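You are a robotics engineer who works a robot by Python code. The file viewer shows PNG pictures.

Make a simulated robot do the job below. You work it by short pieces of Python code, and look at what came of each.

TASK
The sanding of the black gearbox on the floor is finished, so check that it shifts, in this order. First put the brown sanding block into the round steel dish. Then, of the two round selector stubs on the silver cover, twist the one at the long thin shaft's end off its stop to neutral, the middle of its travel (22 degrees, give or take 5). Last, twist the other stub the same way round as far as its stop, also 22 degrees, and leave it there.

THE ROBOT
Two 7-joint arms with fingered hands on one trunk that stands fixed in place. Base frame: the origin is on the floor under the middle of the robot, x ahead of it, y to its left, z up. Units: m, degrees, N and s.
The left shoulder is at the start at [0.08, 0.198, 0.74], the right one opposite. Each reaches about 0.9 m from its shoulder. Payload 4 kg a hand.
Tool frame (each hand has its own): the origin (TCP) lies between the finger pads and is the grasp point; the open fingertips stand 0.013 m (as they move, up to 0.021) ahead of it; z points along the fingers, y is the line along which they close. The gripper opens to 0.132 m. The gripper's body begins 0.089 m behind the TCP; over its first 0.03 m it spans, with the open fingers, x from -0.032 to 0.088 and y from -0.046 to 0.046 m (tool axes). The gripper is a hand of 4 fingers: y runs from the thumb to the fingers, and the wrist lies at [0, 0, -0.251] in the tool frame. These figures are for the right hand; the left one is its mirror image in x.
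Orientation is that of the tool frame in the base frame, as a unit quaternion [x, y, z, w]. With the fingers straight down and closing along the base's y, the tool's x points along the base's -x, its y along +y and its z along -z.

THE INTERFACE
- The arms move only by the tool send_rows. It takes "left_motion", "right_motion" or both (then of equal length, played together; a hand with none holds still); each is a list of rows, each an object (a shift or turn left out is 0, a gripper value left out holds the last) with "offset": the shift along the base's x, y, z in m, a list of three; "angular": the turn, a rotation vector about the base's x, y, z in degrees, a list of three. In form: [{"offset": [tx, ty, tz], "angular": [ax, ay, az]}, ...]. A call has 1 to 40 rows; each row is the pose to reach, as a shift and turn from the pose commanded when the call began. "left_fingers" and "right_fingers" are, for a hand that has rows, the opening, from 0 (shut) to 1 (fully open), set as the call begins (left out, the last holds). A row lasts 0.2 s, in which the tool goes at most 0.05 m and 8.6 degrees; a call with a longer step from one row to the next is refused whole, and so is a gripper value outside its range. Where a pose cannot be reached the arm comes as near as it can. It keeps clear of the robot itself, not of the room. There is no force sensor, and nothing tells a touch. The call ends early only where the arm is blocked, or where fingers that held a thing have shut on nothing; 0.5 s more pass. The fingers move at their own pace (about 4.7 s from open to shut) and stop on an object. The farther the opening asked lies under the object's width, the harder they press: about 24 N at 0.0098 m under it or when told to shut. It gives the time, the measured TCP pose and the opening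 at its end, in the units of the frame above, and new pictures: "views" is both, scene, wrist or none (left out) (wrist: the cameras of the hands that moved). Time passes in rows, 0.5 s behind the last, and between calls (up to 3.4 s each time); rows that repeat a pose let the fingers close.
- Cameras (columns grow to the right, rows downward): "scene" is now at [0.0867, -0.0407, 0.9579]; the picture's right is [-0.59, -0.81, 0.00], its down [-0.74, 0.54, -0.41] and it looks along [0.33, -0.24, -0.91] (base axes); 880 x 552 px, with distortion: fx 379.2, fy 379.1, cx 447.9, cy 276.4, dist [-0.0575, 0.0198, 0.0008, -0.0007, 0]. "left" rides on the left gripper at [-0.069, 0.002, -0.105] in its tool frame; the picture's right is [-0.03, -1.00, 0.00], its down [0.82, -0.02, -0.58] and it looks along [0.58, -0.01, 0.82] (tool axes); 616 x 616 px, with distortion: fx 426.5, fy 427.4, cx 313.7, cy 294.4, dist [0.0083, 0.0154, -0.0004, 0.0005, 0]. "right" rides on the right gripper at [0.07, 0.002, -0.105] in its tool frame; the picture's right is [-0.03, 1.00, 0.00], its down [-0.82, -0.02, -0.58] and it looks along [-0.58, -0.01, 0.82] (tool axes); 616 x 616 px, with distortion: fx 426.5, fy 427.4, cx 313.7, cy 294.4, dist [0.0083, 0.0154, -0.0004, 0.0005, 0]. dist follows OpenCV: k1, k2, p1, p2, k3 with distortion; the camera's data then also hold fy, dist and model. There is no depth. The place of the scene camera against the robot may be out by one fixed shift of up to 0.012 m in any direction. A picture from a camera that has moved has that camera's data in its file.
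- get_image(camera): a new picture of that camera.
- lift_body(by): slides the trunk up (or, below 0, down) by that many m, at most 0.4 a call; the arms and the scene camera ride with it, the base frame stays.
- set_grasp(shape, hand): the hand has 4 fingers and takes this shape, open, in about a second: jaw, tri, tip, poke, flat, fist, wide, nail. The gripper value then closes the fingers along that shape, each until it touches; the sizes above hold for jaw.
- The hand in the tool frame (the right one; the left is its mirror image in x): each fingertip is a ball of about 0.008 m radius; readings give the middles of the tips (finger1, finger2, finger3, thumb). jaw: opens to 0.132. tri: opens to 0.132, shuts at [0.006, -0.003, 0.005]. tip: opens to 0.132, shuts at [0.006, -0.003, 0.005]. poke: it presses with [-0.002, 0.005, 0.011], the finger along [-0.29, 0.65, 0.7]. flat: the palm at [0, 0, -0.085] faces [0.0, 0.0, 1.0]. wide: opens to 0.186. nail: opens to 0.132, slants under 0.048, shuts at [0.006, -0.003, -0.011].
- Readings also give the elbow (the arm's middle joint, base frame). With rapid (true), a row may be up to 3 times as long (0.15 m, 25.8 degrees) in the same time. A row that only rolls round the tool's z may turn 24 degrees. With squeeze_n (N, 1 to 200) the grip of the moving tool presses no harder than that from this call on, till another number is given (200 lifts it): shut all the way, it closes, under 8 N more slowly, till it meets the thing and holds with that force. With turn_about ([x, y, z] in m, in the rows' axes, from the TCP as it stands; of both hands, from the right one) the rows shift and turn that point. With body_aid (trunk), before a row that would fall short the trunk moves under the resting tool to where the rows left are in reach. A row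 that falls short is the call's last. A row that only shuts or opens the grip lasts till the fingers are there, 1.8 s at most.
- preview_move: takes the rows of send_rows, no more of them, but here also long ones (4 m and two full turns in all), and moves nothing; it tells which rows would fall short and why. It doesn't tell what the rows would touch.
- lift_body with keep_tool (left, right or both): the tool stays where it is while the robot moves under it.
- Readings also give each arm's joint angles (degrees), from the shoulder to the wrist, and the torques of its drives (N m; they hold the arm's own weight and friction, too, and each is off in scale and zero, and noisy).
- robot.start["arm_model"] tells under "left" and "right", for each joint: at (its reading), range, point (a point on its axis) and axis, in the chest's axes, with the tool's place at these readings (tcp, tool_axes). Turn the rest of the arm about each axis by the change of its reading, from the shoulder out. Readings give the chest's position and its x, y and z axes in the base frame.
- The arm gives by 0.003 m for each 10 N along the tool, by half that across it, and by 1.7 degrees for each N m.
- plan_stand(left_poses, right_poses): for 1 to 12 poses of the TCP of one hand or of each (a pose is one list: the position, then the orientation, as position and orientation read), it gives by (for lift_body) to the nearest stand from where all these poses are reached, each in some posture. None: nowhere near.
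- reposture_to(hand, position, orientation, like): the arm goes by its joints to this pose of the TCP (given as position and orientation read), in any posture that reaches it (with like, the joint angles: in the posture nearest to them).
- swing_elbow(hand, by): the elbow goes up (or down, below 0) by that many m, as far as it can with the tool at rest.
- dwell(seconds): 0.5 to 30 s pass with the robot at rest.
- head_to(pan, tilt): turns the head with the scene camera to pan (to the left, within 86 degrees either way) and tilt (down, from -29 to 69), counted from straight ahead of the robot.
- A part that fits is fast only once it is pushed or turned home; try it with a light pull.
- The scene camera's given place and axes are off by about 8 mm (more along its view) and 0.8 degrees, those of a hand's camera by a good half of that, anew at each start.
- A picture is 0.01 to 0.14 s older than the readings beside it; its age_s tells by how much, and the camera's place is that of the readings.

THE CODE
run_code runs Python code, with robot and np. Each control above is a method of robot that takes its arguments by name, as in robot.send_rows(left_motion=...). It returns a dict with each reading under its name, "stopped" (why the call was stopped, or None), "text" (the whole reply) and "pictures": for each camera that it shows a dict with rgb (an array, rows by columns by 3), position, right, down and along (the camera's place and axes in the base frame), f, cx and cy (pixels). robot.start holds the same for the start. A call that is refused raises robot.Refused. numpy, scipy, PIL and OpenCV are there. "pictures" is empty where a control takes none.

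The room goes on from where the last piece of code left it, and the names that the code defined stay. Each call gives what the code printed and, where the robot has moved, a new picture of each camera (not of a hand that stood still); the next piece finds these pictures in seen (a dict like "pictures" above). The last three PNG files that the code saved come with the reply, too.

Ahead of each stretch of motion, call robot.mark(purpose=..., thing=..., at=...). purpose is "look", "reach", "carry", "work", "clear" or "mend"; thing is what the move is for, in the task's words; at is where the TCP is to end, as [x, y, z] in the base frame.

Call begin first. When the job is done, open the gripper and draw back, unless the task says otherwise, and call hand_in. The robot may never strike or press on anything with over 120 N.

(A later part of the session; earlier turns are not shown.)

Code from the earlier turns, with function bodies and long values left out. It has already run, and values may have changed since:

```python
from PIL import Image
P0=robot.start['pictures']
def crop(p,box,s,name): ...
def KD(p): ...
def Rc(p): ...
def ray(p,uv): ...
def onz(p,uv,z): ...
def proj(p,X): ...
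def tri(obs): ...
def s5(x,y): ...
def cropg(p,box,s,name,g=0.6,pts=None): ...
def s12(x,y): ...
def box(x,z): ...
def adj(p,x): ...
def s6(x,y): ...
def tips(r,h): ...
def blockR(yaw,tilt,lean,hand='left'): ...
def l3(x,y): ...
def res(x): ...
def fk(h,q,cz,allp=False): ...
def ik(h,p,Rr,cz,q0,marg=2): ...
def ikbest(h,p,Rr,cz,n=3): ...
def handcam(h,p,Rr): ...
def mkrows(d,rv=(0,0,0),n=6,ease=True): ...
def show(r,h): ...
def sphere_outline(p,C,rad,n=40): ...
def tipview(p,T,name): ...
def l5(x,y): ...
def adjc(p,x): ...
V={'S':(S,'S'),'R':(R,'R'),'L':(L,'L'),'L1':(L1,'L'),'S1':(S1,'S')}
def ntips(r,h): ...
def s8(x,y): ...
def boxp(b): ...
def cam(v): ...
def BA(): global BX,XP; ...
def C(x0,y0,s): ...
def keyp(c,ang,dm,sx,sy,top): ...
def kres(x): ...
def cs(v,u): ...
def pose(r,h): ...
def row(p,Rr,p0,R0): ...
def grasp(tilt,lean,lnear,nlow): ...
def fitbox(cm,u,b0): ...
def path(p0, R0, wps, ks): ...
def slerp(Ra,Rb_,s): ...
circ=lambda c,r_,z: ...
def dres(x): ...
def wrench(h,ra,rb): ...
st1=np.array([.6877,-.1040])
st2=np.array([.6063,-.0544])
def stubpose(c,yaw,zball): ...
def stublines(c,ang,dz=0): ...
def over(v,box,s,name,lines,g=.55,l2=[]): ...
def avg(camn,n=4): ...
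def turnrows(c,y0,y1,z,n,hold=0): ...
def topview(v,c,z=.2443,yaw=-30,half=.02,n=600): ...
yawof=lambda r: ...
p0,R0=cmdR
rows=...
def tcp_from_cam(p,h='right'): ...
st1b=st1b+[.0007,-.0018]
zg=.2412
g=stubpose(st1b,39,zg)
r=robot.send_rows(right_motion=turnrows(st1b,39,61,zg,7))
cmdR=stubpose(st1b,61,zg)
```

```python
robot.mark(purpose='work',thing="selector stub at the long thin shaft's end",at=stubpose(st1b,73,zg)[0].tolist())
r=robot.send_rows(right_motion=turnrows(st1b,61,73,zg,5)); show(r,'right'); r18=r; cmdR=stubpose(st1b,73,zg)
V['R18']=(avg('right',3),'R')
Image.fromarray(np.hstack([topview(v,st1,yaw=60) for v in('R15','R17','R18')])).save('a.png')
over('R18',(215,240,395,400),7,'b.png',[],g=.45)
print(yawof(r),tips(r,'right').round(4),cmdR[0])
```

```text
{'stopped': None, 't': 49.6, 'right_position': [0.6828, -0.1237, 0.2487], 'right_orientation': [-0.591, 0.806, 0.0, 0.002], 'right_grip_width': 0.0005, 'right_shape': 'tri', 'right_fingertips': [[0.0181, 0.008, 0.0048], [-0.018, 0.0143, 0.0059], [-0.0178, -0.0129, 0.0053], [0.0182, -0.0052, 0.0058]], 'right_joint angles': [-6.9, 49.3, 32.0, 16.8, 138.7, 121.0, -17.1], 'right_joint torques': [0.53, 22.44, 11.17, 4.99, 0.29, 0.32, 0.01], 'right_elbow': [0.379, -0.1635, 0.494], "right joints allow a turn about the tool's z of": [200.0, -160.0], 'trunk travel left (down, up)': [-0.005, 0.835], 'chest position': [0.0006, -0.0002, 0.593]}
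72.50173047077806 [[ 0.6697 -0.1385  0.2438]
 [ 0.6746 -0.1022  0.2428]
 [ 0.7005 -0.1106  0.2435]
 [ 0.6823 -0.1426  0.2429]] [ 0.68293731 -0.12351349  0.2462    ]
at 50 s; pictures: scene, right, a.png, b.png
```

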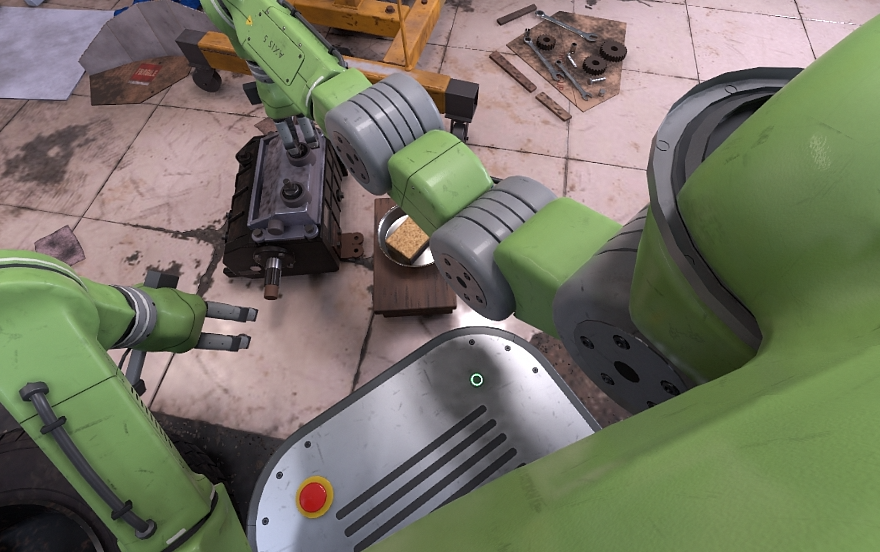

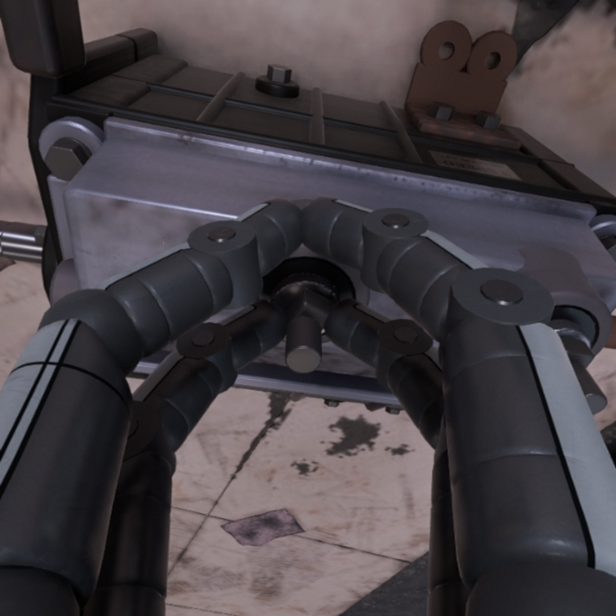

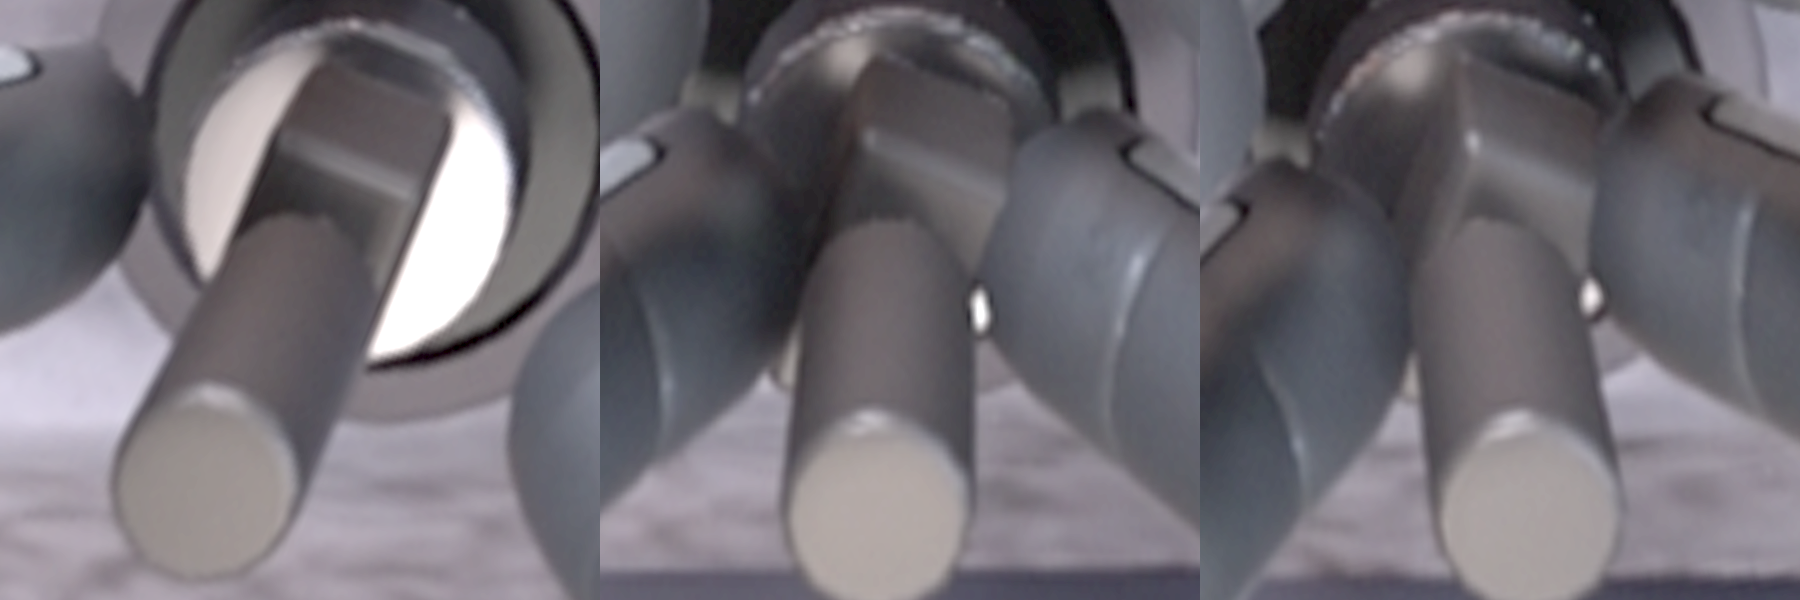

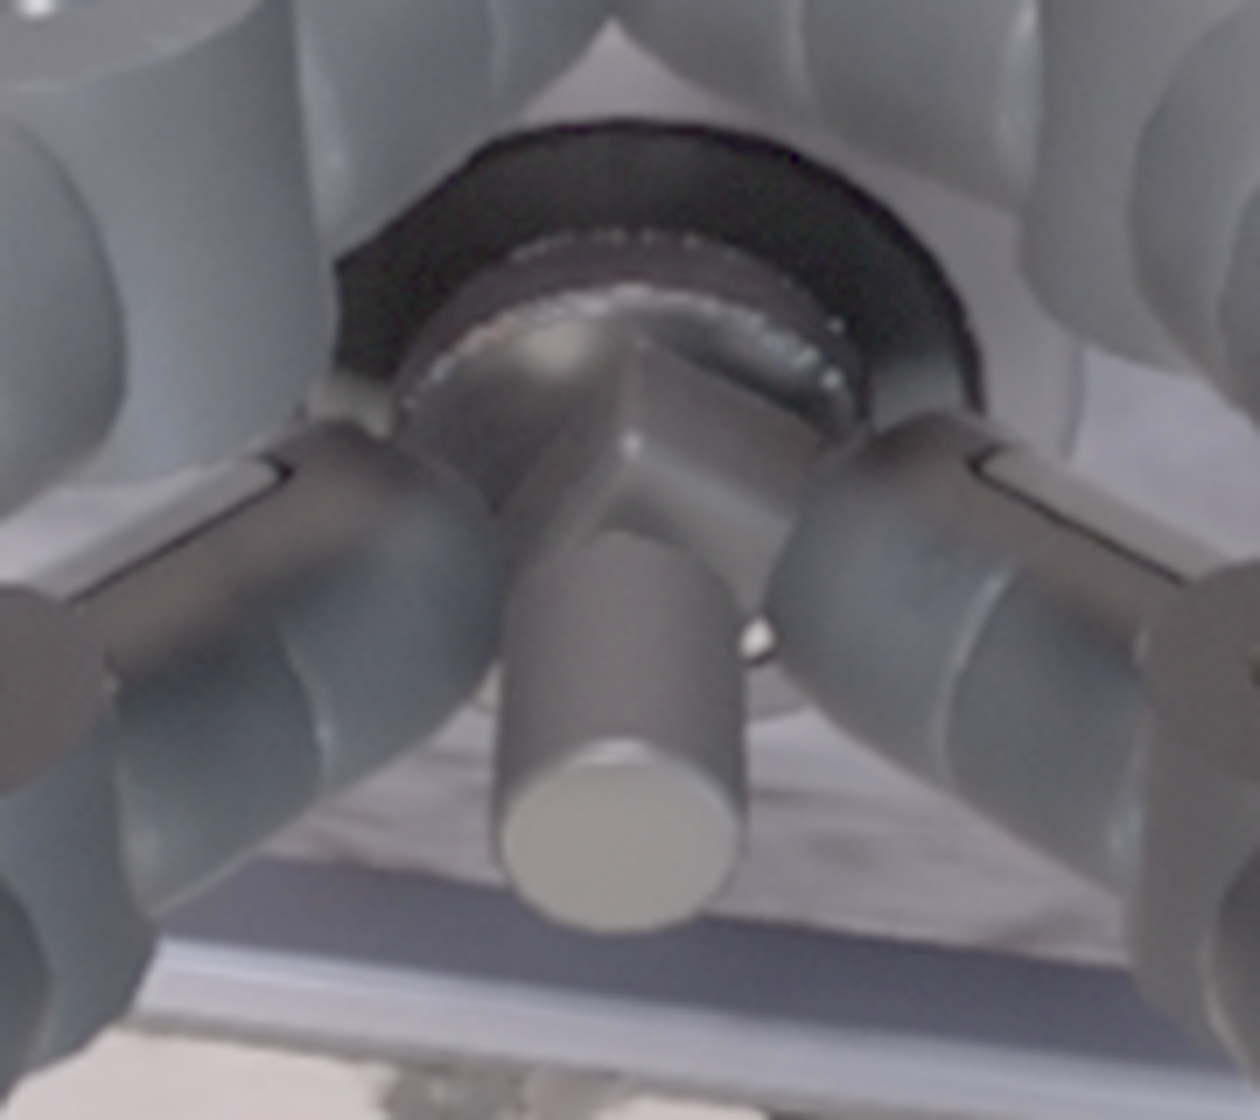

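```python
robot.mark(purpose='mend',thing="selector stub at the long thin shaft's end",at=stubpose(st1b,61,zg)[0].tolist())
r=robot.send_rows(right_motion=turnrows(st1b,73,61,zg,5)); show(r,'right'); r19=r; cmdR=stubpose(st1b,61,zg)
V['R19']=(avg('right',3),'R')
Image.fromarray(np.hstack([topview(v,st1,yaw=60) for v in('R17','R18','R19')])).save('a.png')
print(yawof(r),tips(r,'right').round(4),cmdR[0])
```

```text
{'stopped': None, 't': 51.1, 'right_position': [0.6804, -0.1219, 0.2485], 'right_orientation': [-0.507, 0.862, 0.002, 0.001], 'right_grip_width': 0.0006, 'right_shape': 'tri', 'right_fingertips': [[0.0181, 0.008, 0.0048], [-0.018, 0.0143, 0.0059], [-0.0178, -0.0129, 0.0053], [0.0182, -0.0052, 0.0058]], 'right_joint angles': [-7.1, 47.9, 32.2, 19.2, 137.5, 123.1, -6.5], 'right_joint torques': [-0.13, 21.65, 11.28, 5.15, 0.42, 0.49, 0.19], 'right_elbow': [0.3733, -0.1612, 0.4879], "right joints allow a turn about the tool's z of": [180.0, -170.0], 'trunk travel left (down, up)': [-0.005, 0.835], 'chest position': [0.0005, -0.0002, 0.593]}
60.925018511438786 [[ 0.6646 -0.1338  0.2437]
 [ 0.6766 -0.0992  0.2427]
 [ 0.7003 -0.1126  0.2432]
 [ 0.6761 -0.1403  0.2426]] [ 0.67947343 -0.12204315  0.2462    ]
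at 51 s; pictures: scene, right, a.png
```

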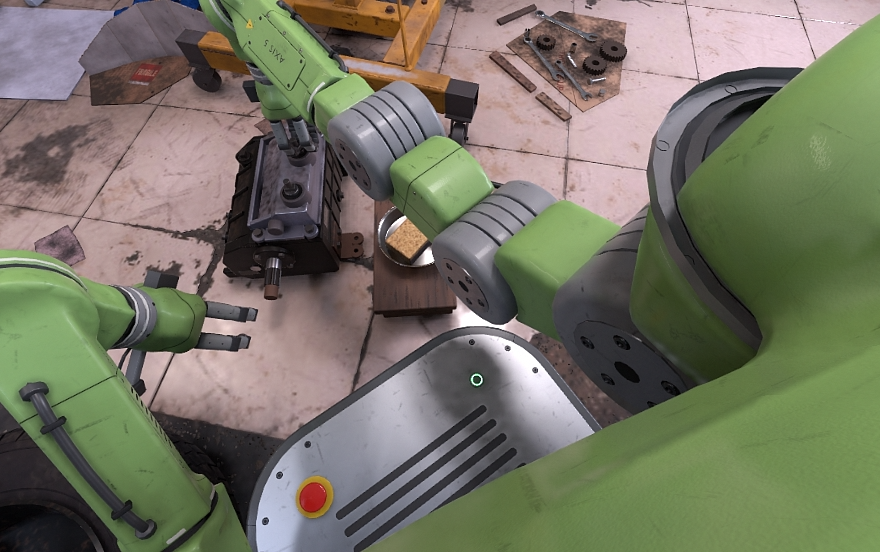

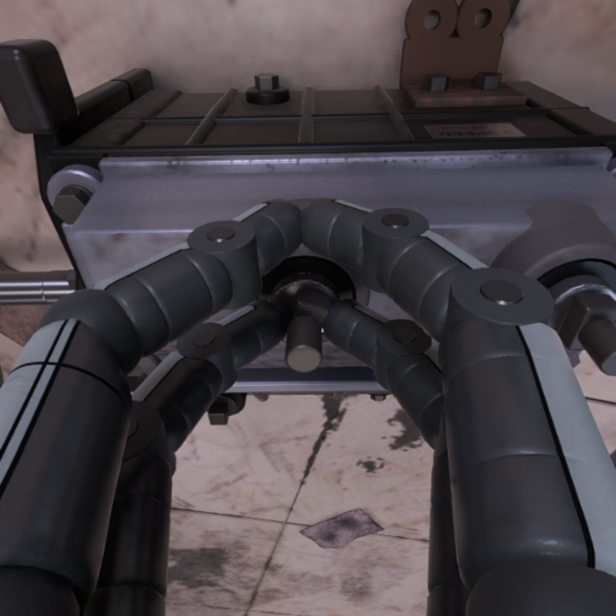

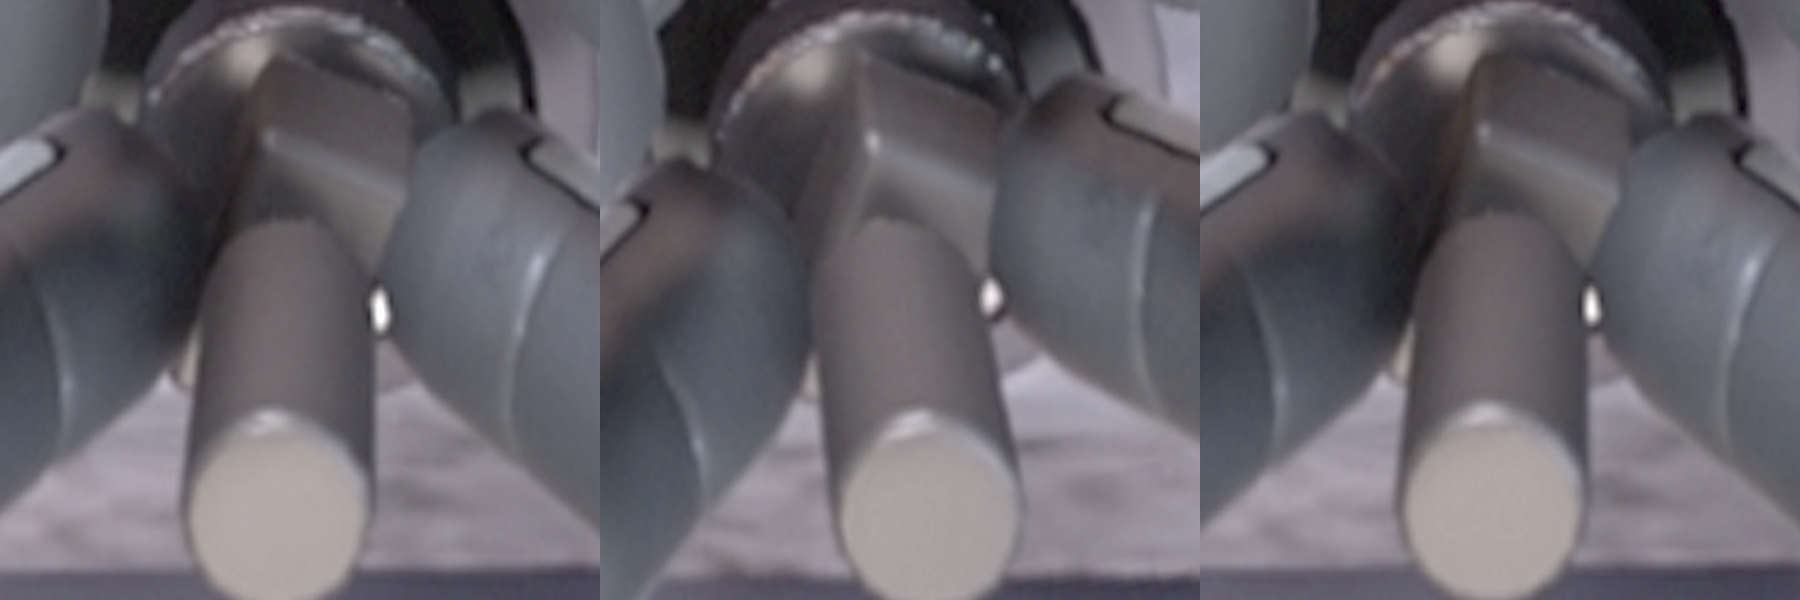

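```python
zg=.2432; g=stubpose(st1b,61,zg)
r=robot.send_rows(right_motion=mkrows(g[0]-cmdR[0],n=2)); cmdR=g; print(r['right_grip_width'],r['right_fingertips'],r['right_position'])
r=robot.dwell(seconds=1.0); show(r,'right'); r20=r
V['R20']=(avg('right',3),'R')
Image.fromarray(np.hstack([topview(v,st1,yaw=60) for v in('R19','R20')])).save('a.png')
print(yawof(r),tips(r,'right').round(4),cmdR[0])
```

```text
0.0006 [[0.0181, 0.008, 0.0048], [-0.018, 0.0143, 0.0059], [-0.0184, -0.0131, 0.007], [0.0182, -0.0052, 0.0058]] [0.6803, -0.1219, 0.2486]
{'stopped': None, 't': 52.5, 'right_position': [0.6803, -0.1219, 0.2486], 'right_orientation': [-0.507, 0.862, 0.001, 0.002], 'right_grip_width': 0.0006, 'right_shape': 'tri', 'right_fingertips': [[0.0181, 0.008, 0.0048], [-0.018, 0.0143, 0.0059], [-0.0184, -0.0131, 0.007], [0.0182, -0.0052, 0.0058]], 'right_joint angles': [-7.1, 47.9, 32.4, 19.2, 137.4, 123.2, -6.6], 'right_joint torques': [1.1, 22.8, 11.55, 5.21, 0.02, 0.65, 0.15], 'right_elbow': [0.3733, -0.1612, 0.4879], 'trunk travel left (down, up)': [-0.005, 0.835], 'chest position': [0.0007, -0.0002, 0.5929]}
60.92531893872681 [[ 0.6645 -0.1338  0.2437]
 [ 0.6766 -0.0992  0.2428]
 [ 0.7007 -0.1122  0.2417]
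 [ 0.676  -0.1403  0.2427]] [ 0.67947343 -0.12204315  0.2482    ]
at 53 s; pictures: scene, a.png
```

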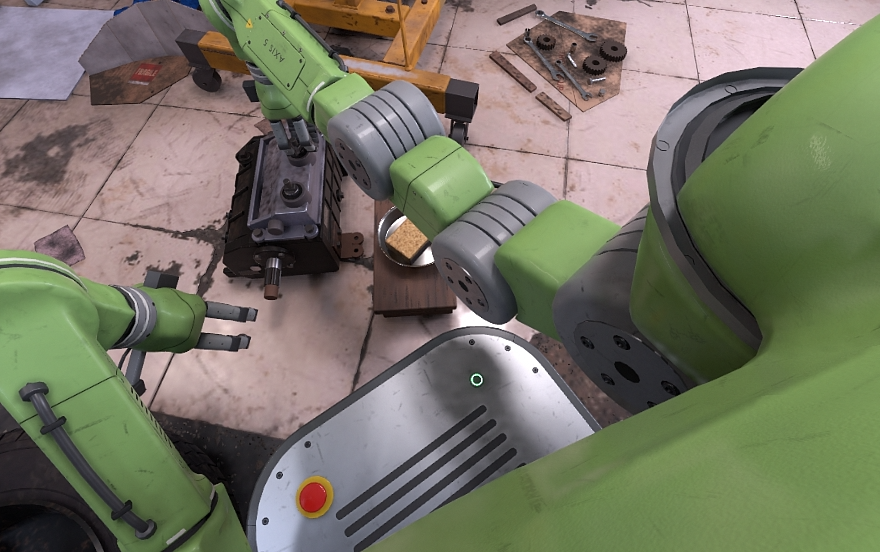

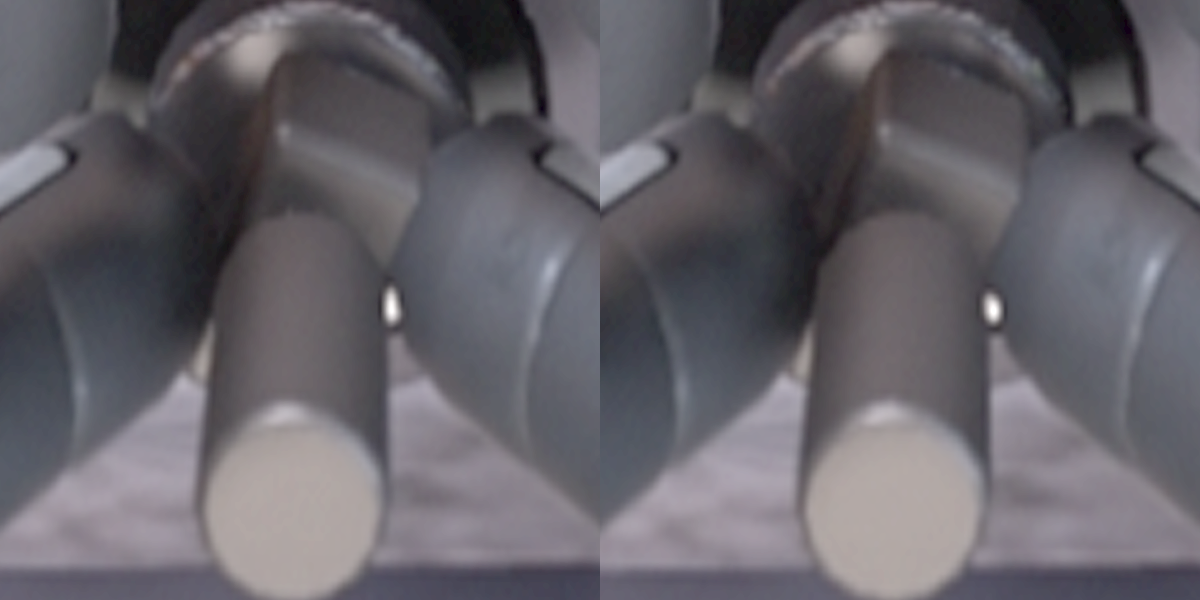

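```python
PX=.018
def stubpose(c,yaw,zball):
    Rr=blockR(yaw,0,0,'right'); return np.r_[c,zball]-Rr.apply([PX,0,.005]),Rr
zg=.2440; g=stubpose(st1b,55,zg); p0,R0=cmdR
rows=path(p0,R0,[(p0+[0,0,.003],R0),((p0+g[0])/2+[0,0,.004],slerp(R0,g[1],.5)),g],[3,5,8])
pv=robot.preview_move(right_motion=rows+[row(*stubpose(st1b,95,zg),p0,R0)]); print(pv['text'])
if 'every row is in reach' in pv['text']:
    robot.mark(purpose='mend',thing="selector stub at the long thin shaft's end",at=g[0].tolist())
    r=robot.send_rows(right_motion=rows,right_fingers=0.2); show(r,'right'); r21=r; cmdR=g
    V['R21']=(avg('right'),'R');V['L21']=(avg('left'),'L')
    over('R21',(205,140,395,320),7,'a.png',stublines(st1,-51),g=.5,l2=[sphere_outline(cam('R21'),c,.008) for c in tips(r,'right')])
    over('L21',(275,385,405,500),8,'b.png',[])
    print(yawof(r),tips(r,'right').round(4),cmdR[0],tcp_from_cam(V['R21'][0]))
```

```text
max step 0.0108 1.8
every row is in reach
right fingertips at the last pose, as now bent (base frame): [[0.68, -0.107, 0.244], [0.671, -0.072, 0.243], [0.697, -0.07, 0.242], [0.693, -0.106, 0.244]]
{'stopped': None, 't': 55.0, 'right_position': [0.6969, -0.092, 0.2491], 'right_orientation': [-0.464, 0.886, 0.002, -0.001], 'right_grip_width': 0.0253, 'right_shape': 'tri', 'right_fingertips': [[0.0183, 0.0207, 0.0051], [-0.0183, 0.0214, 0.005], [-0.0186, -0.0209, 0.0051], [0.018, -0.0209, 0.0065]], 'right_joint angles': [-9.7, 61.0, 16.4, 17.9, 140.7, 117.3, 5.1], 'right_joint torques': [1.35, 26.69, 13.28, 6.48, -0.01, 0.21, 0.15], 'right_elbow': [0.3932, -0.1439, 0.5118], "right joints allow a turn about the tool's z of": [170.0, -180.0], 'trunk travel left (down, up)': [-0.005, 0.835], 'chest position': [0.0009, -0.0002, 0.5929]}
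55.282273877077216 [[ 0.6694 -0.0952  0.2441]
 [ 0.6897 -0.0648  0.2442]
 [ 0.7247 -0.0886  0.2439]
 [ 0.7038 -0.1187  0.2425]] [ 0.69852438 -0.09155526  0.249     ] [ 0.69605548 -0.09060593  0.24918337]
at 55 s; pictures: scene, right, a.png, b.png
```

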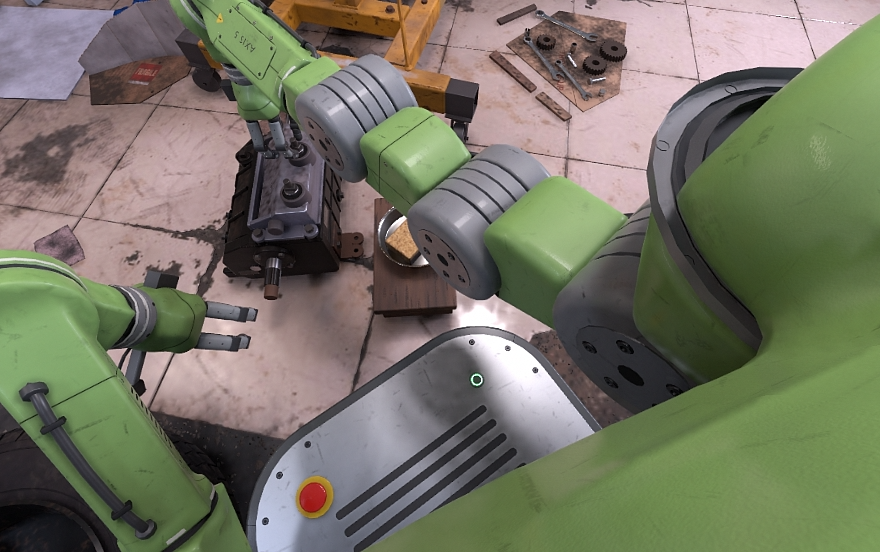

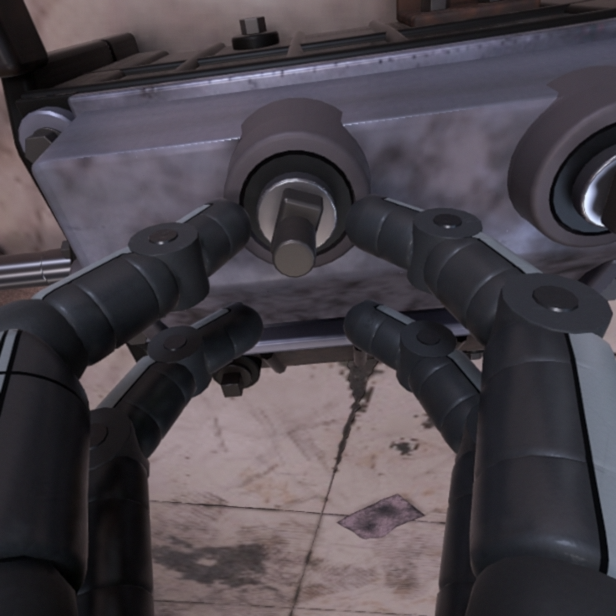

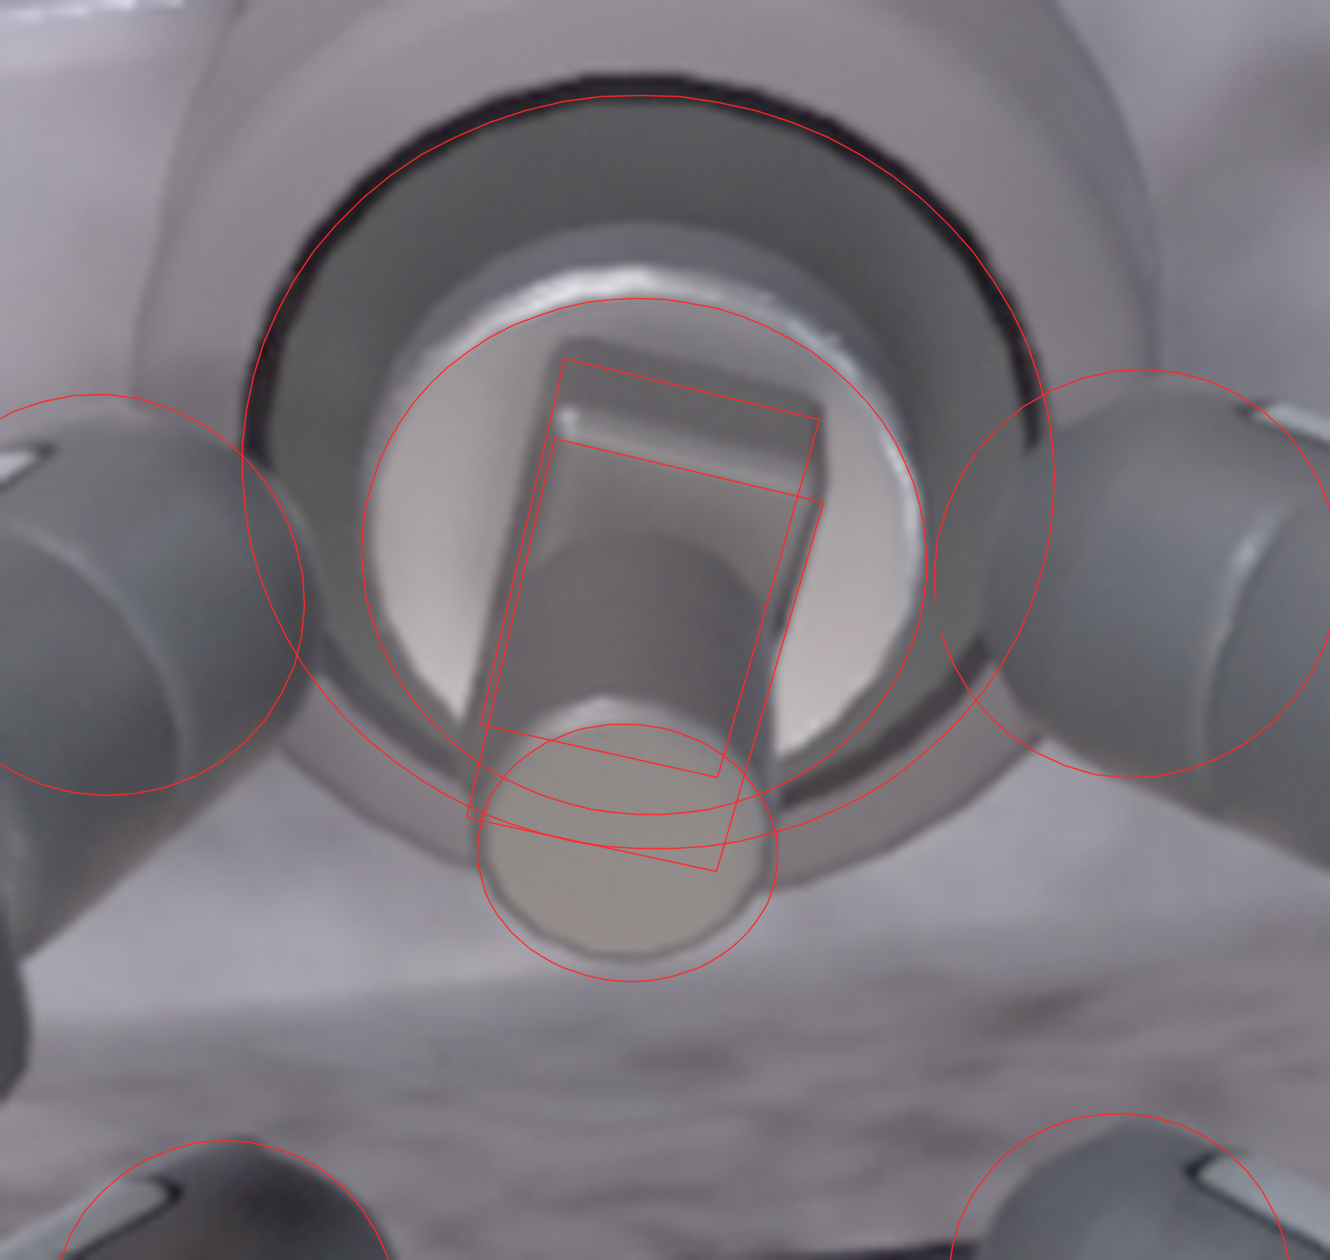

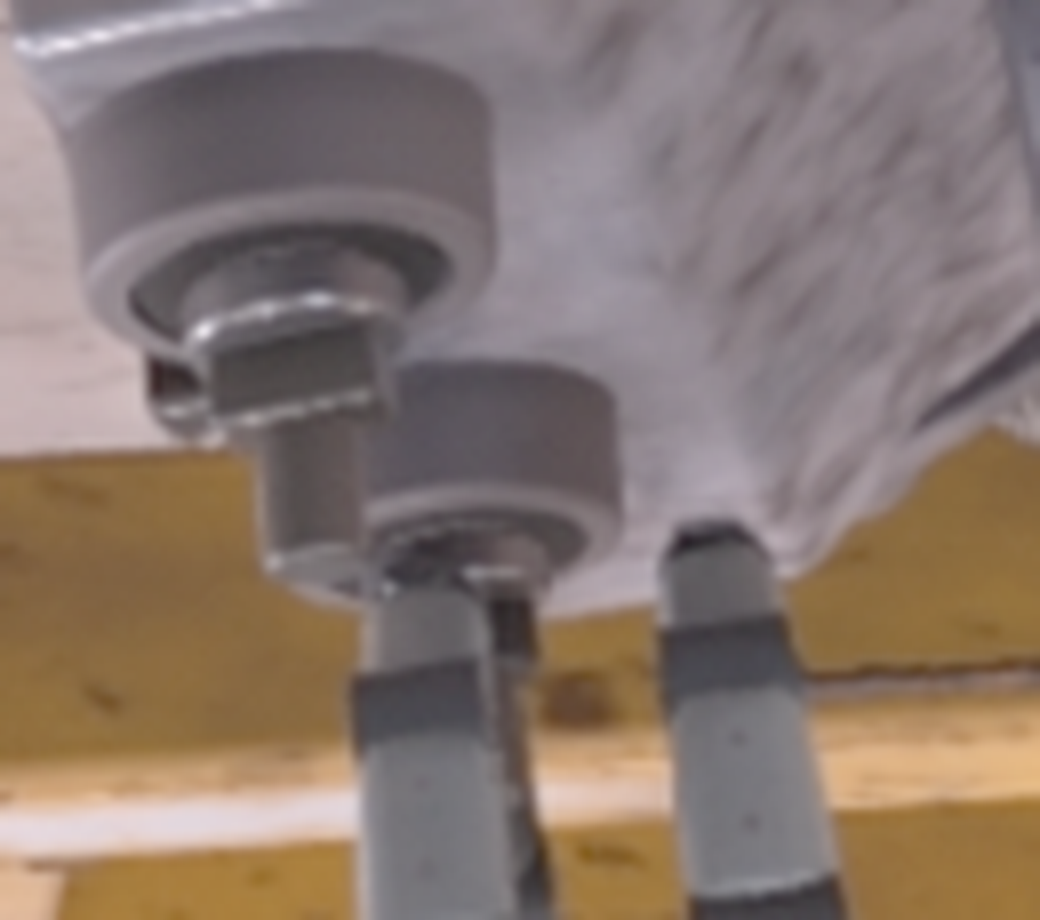

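```python
fw=np.array([np.cos(np.radians(55)),np.sin(np.radians(55))]); lf=np.array([-fw[1],fw[0]])
st1b=st1b+.001*fw-.0004*lf; g=stubpose(st1b,55,zg)
r=robot.send_rows(right_motion=mkrows(g[0]-cmdR[0],n=2),right_fingers=0.0); cmdR=g; print(r['t'],r['right_grip_width'],r['right_fingertips'],r['right_position'])
r=robot.dwell(seconds=1.0); show(r,'right'); r22=r
V['R22']=(avg('right',3),'R')
Image.fromarray(np.hstack([topview(v,st1,yaw=60) for v in('R21','R22')])).save('a.png')
print(yawof(r),tips(r,'right').round(4),cmdR[0])
```

```text
57.4 0.0055 [[0.0184, 0.0122, 0.0053], [-0.0178, 0.0052, 0.0029], [-0.018, -0.0051, 0.0037], [0.0196, -0.0099, 0.0043]] [0.6981, -0.0917, 0.2485]
{'stopped': None, 't': 58.4, 'right_position': [0.6981, -0.0916, 0.2486], 'right_orientation': [-0.462, 0.887, 0.002, -0.001], 'right_grip_width': 0.0055, 'right_shape': 'tri', 'right_fingertips': [[0.0184, 0.0122, 0.0053], [-0.0178, 0.0052, 0.0029], [-0.018, -0.0051, 0.0037], [0.0196, -0.0099, 0.0043]], 'right_joint angles': [-9.7, 61.8, 15.3, 17.8, 141.1, 116.7, 5.5], 'right_joint torques': [-0.61, 29.02, 14.17, 7.01, 0.54, 0.56, 0.15], 'right_elbow': [0.3962, -0.1435, 0.5118], 'trunk travel left (down, up)': [-0.005, 0.835], 'chest position': [0.0011, -0.0002, 0.5929]}
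55.026112897345854 [[ 0.6775 -0.0997  0.2434]
 [ 0.704  -0.074   0.2457]
 [ 0.7126 -0.0798  0.2449]
 [ 0.695  -0.1133  0.2443]] [ 0.69942561 -0.09096554  0.249     ]
at 58 s; pictures: scene, right, a.png
```

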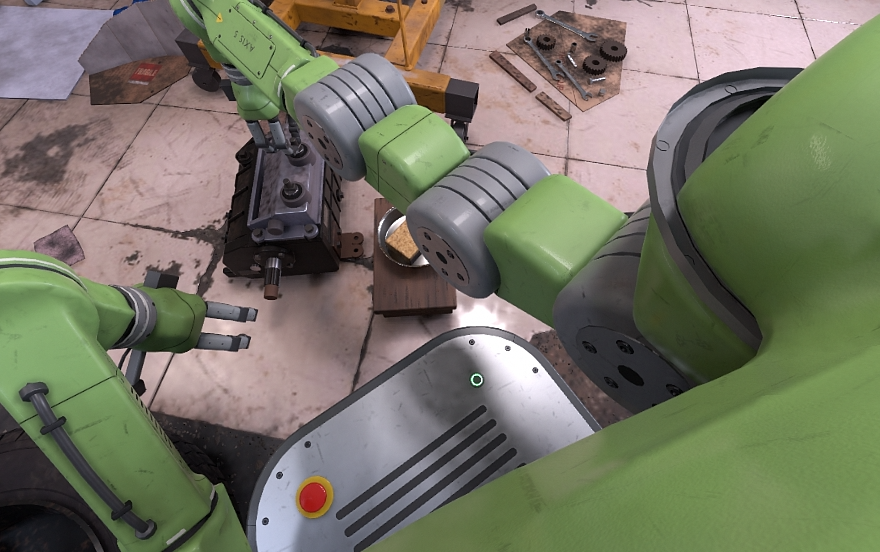

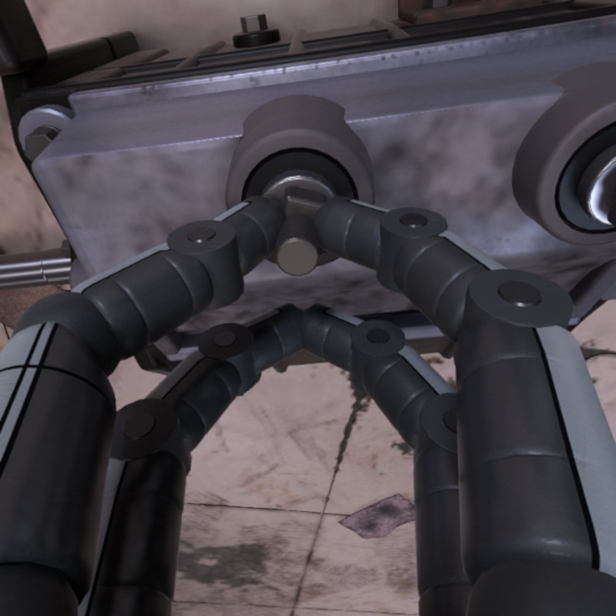

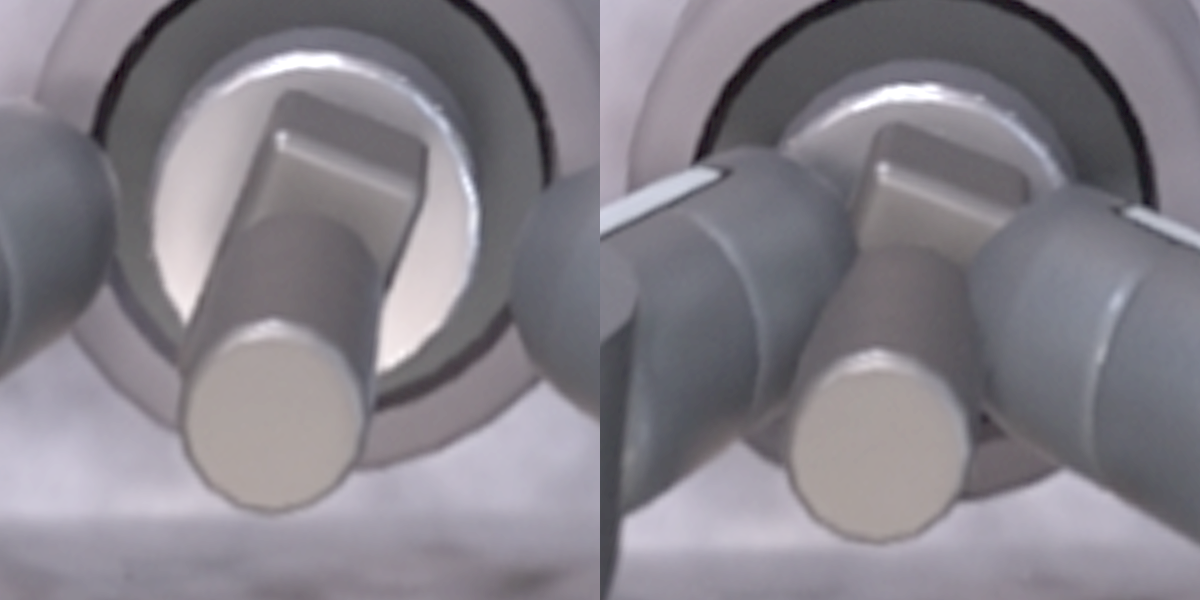

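```python
robot.mark(purpose='work',thing="selector stub at the long thin shaft's end",at=stubpose(st1b,75,zg)[0].tolist())
zg=.2432
r=robot.send_rows(right_motion=turnrows(st1b,55,75,zg,7)); show(r,'right'); r23=r; cmdR=stubpose(st1b,75,zg)
V['R23']=(avg('right',3),'R')
Image.fromarray(np.hstack([topview(v,st1,yaw=60) for v in('R21','R22','R23')])).save('a.png')
print(yawof(r),tips(r,'right').round(4),cmdR[0])
```

```text
{'stopped': None, 't': 60.3, 'right_position': [0.6933, -0.0891, 0.2489], 'right_orientation': [-0.608, 0.794, 0.001, 0.001], 'right_grip_width': 0.0054, 'right_shape': 'tri', 'right_fingertips': [[0.0181, 0.0109, 0.004], [-0.0178, 0.0052, 0.0029], [-0.018, -0.0051, 0.0037], [0.0177, -0.0101, 0.0051]], 'right_joint angles': [-10.0, 58.2, 21.5, 15.8, 140.8, 117.1, -14.1], 'right_joint torques': [-0.87, 27.11, 13.0, 6.22, 0.66, 0.62, 0.13], 'right_elbow': [0.39, -0.1432, 0.5105], "right joints allow a turn about the tool's z of": [190.0, -160.0], 'trunk travel left (down, up)': [-0.005, 0.835], 'chest position': [0.0009, -0.0002, 0.5929]}
74.88564281070288 [[ 0.6781 -0.1037  0.2449]
 [ 0.6929 -0.0706  0.2461]
 [ 0.7029 -0.073   0.2452]
 [ 0.6984 -0.1088  0.2437]] [ 0.69375998 -0.08832361  0.2482    ]
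at 60 s; pictures: scene, right, a.png
```

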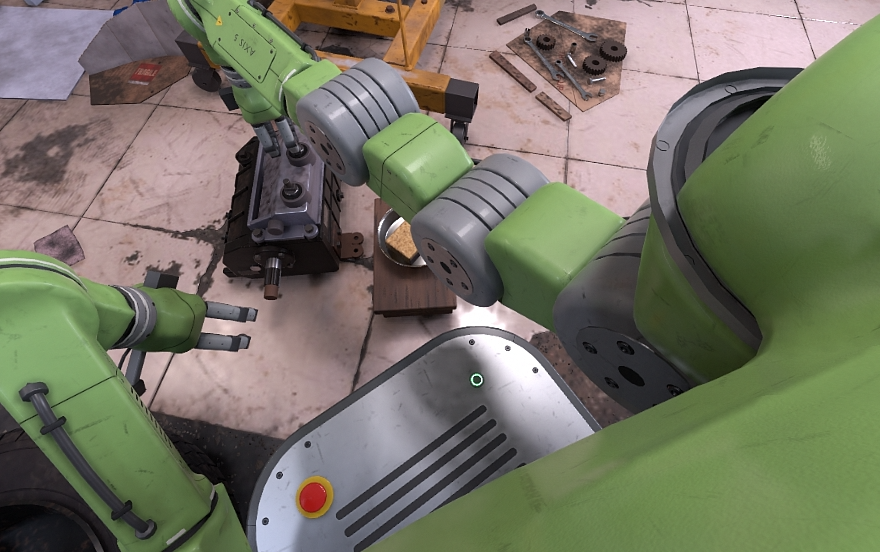

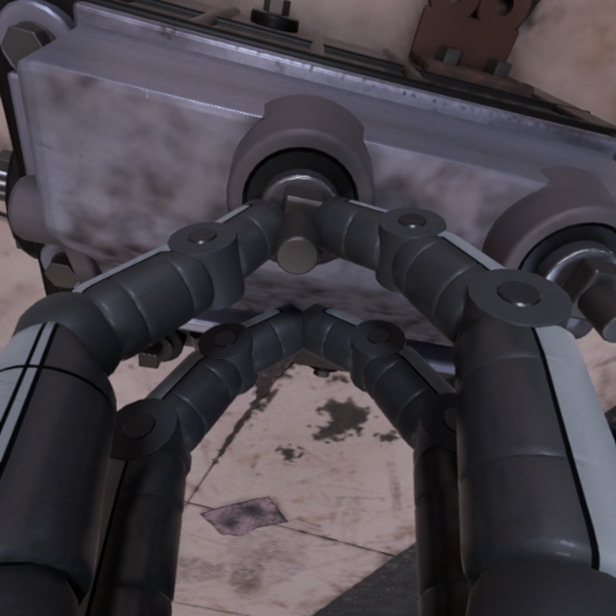

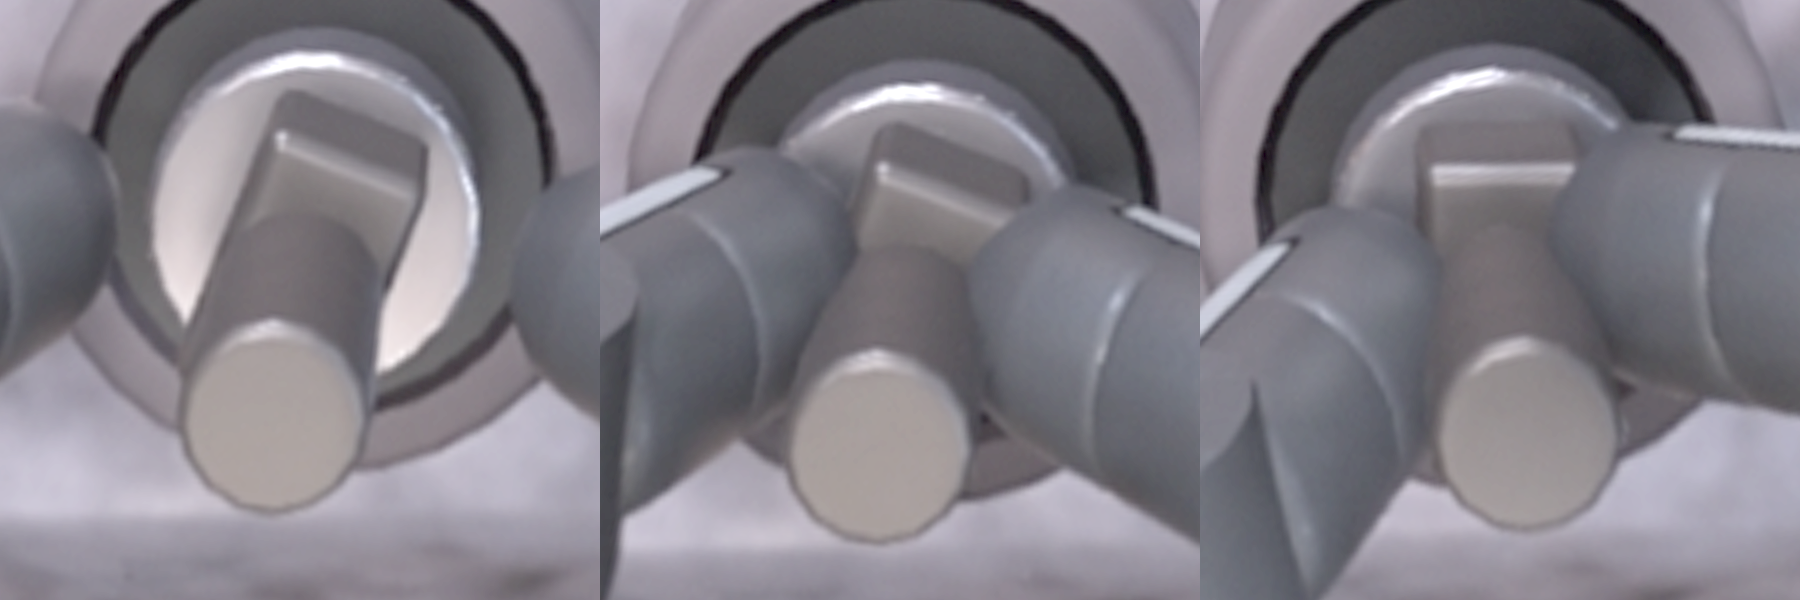

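```python
st2b=st1b+np.array([-.082,.0486]); zg=.2440
p0,R0=cmdR; g=stubpose(st2b,68,zg)
robot.mark(purpose='clear',thing="selector stub at the long thin shaft's end",at=(p0+[0,0,.034]).tolist())
r=robot.send_rows(right_motion=path(p0,R0,[(p0+[0,0,.001],R0),(p0+[0,0,.034],R0)],[3,6]),right_fingers=0.2); r24=r; cmdR=(p0+[0,0,.034],R0)
V['R24']=(avg('right',3),'R'); print(r['right_grip_width'],r['right_position'],r['stopped'])
p0,R0=cmdR
rows=path(p0,R0,[((p0+g[0]+[0,0,.034])/2+[0,0,.004],slerp(R0,g[1],.5)),(g[0]+[0,0,.030],g[1]),g],[3,6,10])
pv=robot.preview_move(right_motion=rows+[row(*stubpose(st2b,100,zg),p0,R0)]); print(pv['text'])
if 'every row is in reach' in pv['text'] and r['stopped'] is None:
    robot.mark(purpose='reach',thing="other selector stub",at=g[0].tolist())
    r=robot.send_rows(right_motion=rows); show(r,'right'); r25=r; cmdR=g
    V['R25']=(avg('right'),'R')
    over('R25',(205,140,395,320),7,'b.png',stublines(st2,-30),g=.5)
    print(yawof(r),tips(r,'right').round(4),cmdR[0],tcp_from_cam(V['R25'][0]))
Image.fromarray(np.hstack([topview('R21',st1,yaw=60),topview('R24',st1,yaw=60),topview('R25',st2,yaw=60)])).save('a.png')
```

```text
max step 0.0157 0.0
0.027 [0.6925, -0.0881, 0.283] None
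max step 0.0192 1.4
every row is in reach
right fingertips at the last pose, as now bent (base frame): [[0.586, -0.061, 0.244], [0.58, -0.026, 0.244], [0.621, -0.018, 0.244], [0.627, -0.055, 0.244]]
{'stopped': None, 't': 65.6, 'right_position': [0.614, -0.0402, 0.2494], 'right_orientation': [-0.559, 0.829, 0.0, 0.0], 'right_grip_width': 0.027, 'right_shape': 'tri', 'right_fingertips': [[0.018, 0.0209, 0.0054], [-0.0181, 0.0207, 0.0043], [-0.0184, -0.0206, 0.0054], [0.0191, -0.021, 0.0047]], 'right_joint angles': [-16.4, 28.6, 53.2, 23.4, 130.9, 133.1, -10.8], 'right_joint torques': [1.43, 22.61, 13.05, 6.23, 0.06, 0.14, 0.18], 'right_elbow': [0.3201, -0.13, 0.4571], "right joints allow a turn about the tool's z of": [200.0, -170.0], 'trunk travel left (down, up)': [-0.005, 0.835], 'chest position': [0.0007, -0.0001, 0.5929]}
67.98407942428851 [[ 0.5879 -0.0491  0.244 ]
 [ 0.6016 -0.0157  0.2451]
 [ 0.64   -0.0309  0.244 ]
 [ 0.6263 -0.0658  0.2447]] [ 0.61384416 -0.04042097  0.249     ] [ 0.61219328 -0.04023886  0.2494045 ]
at 66 s; pictures: scene, right, b.png, a.png
```

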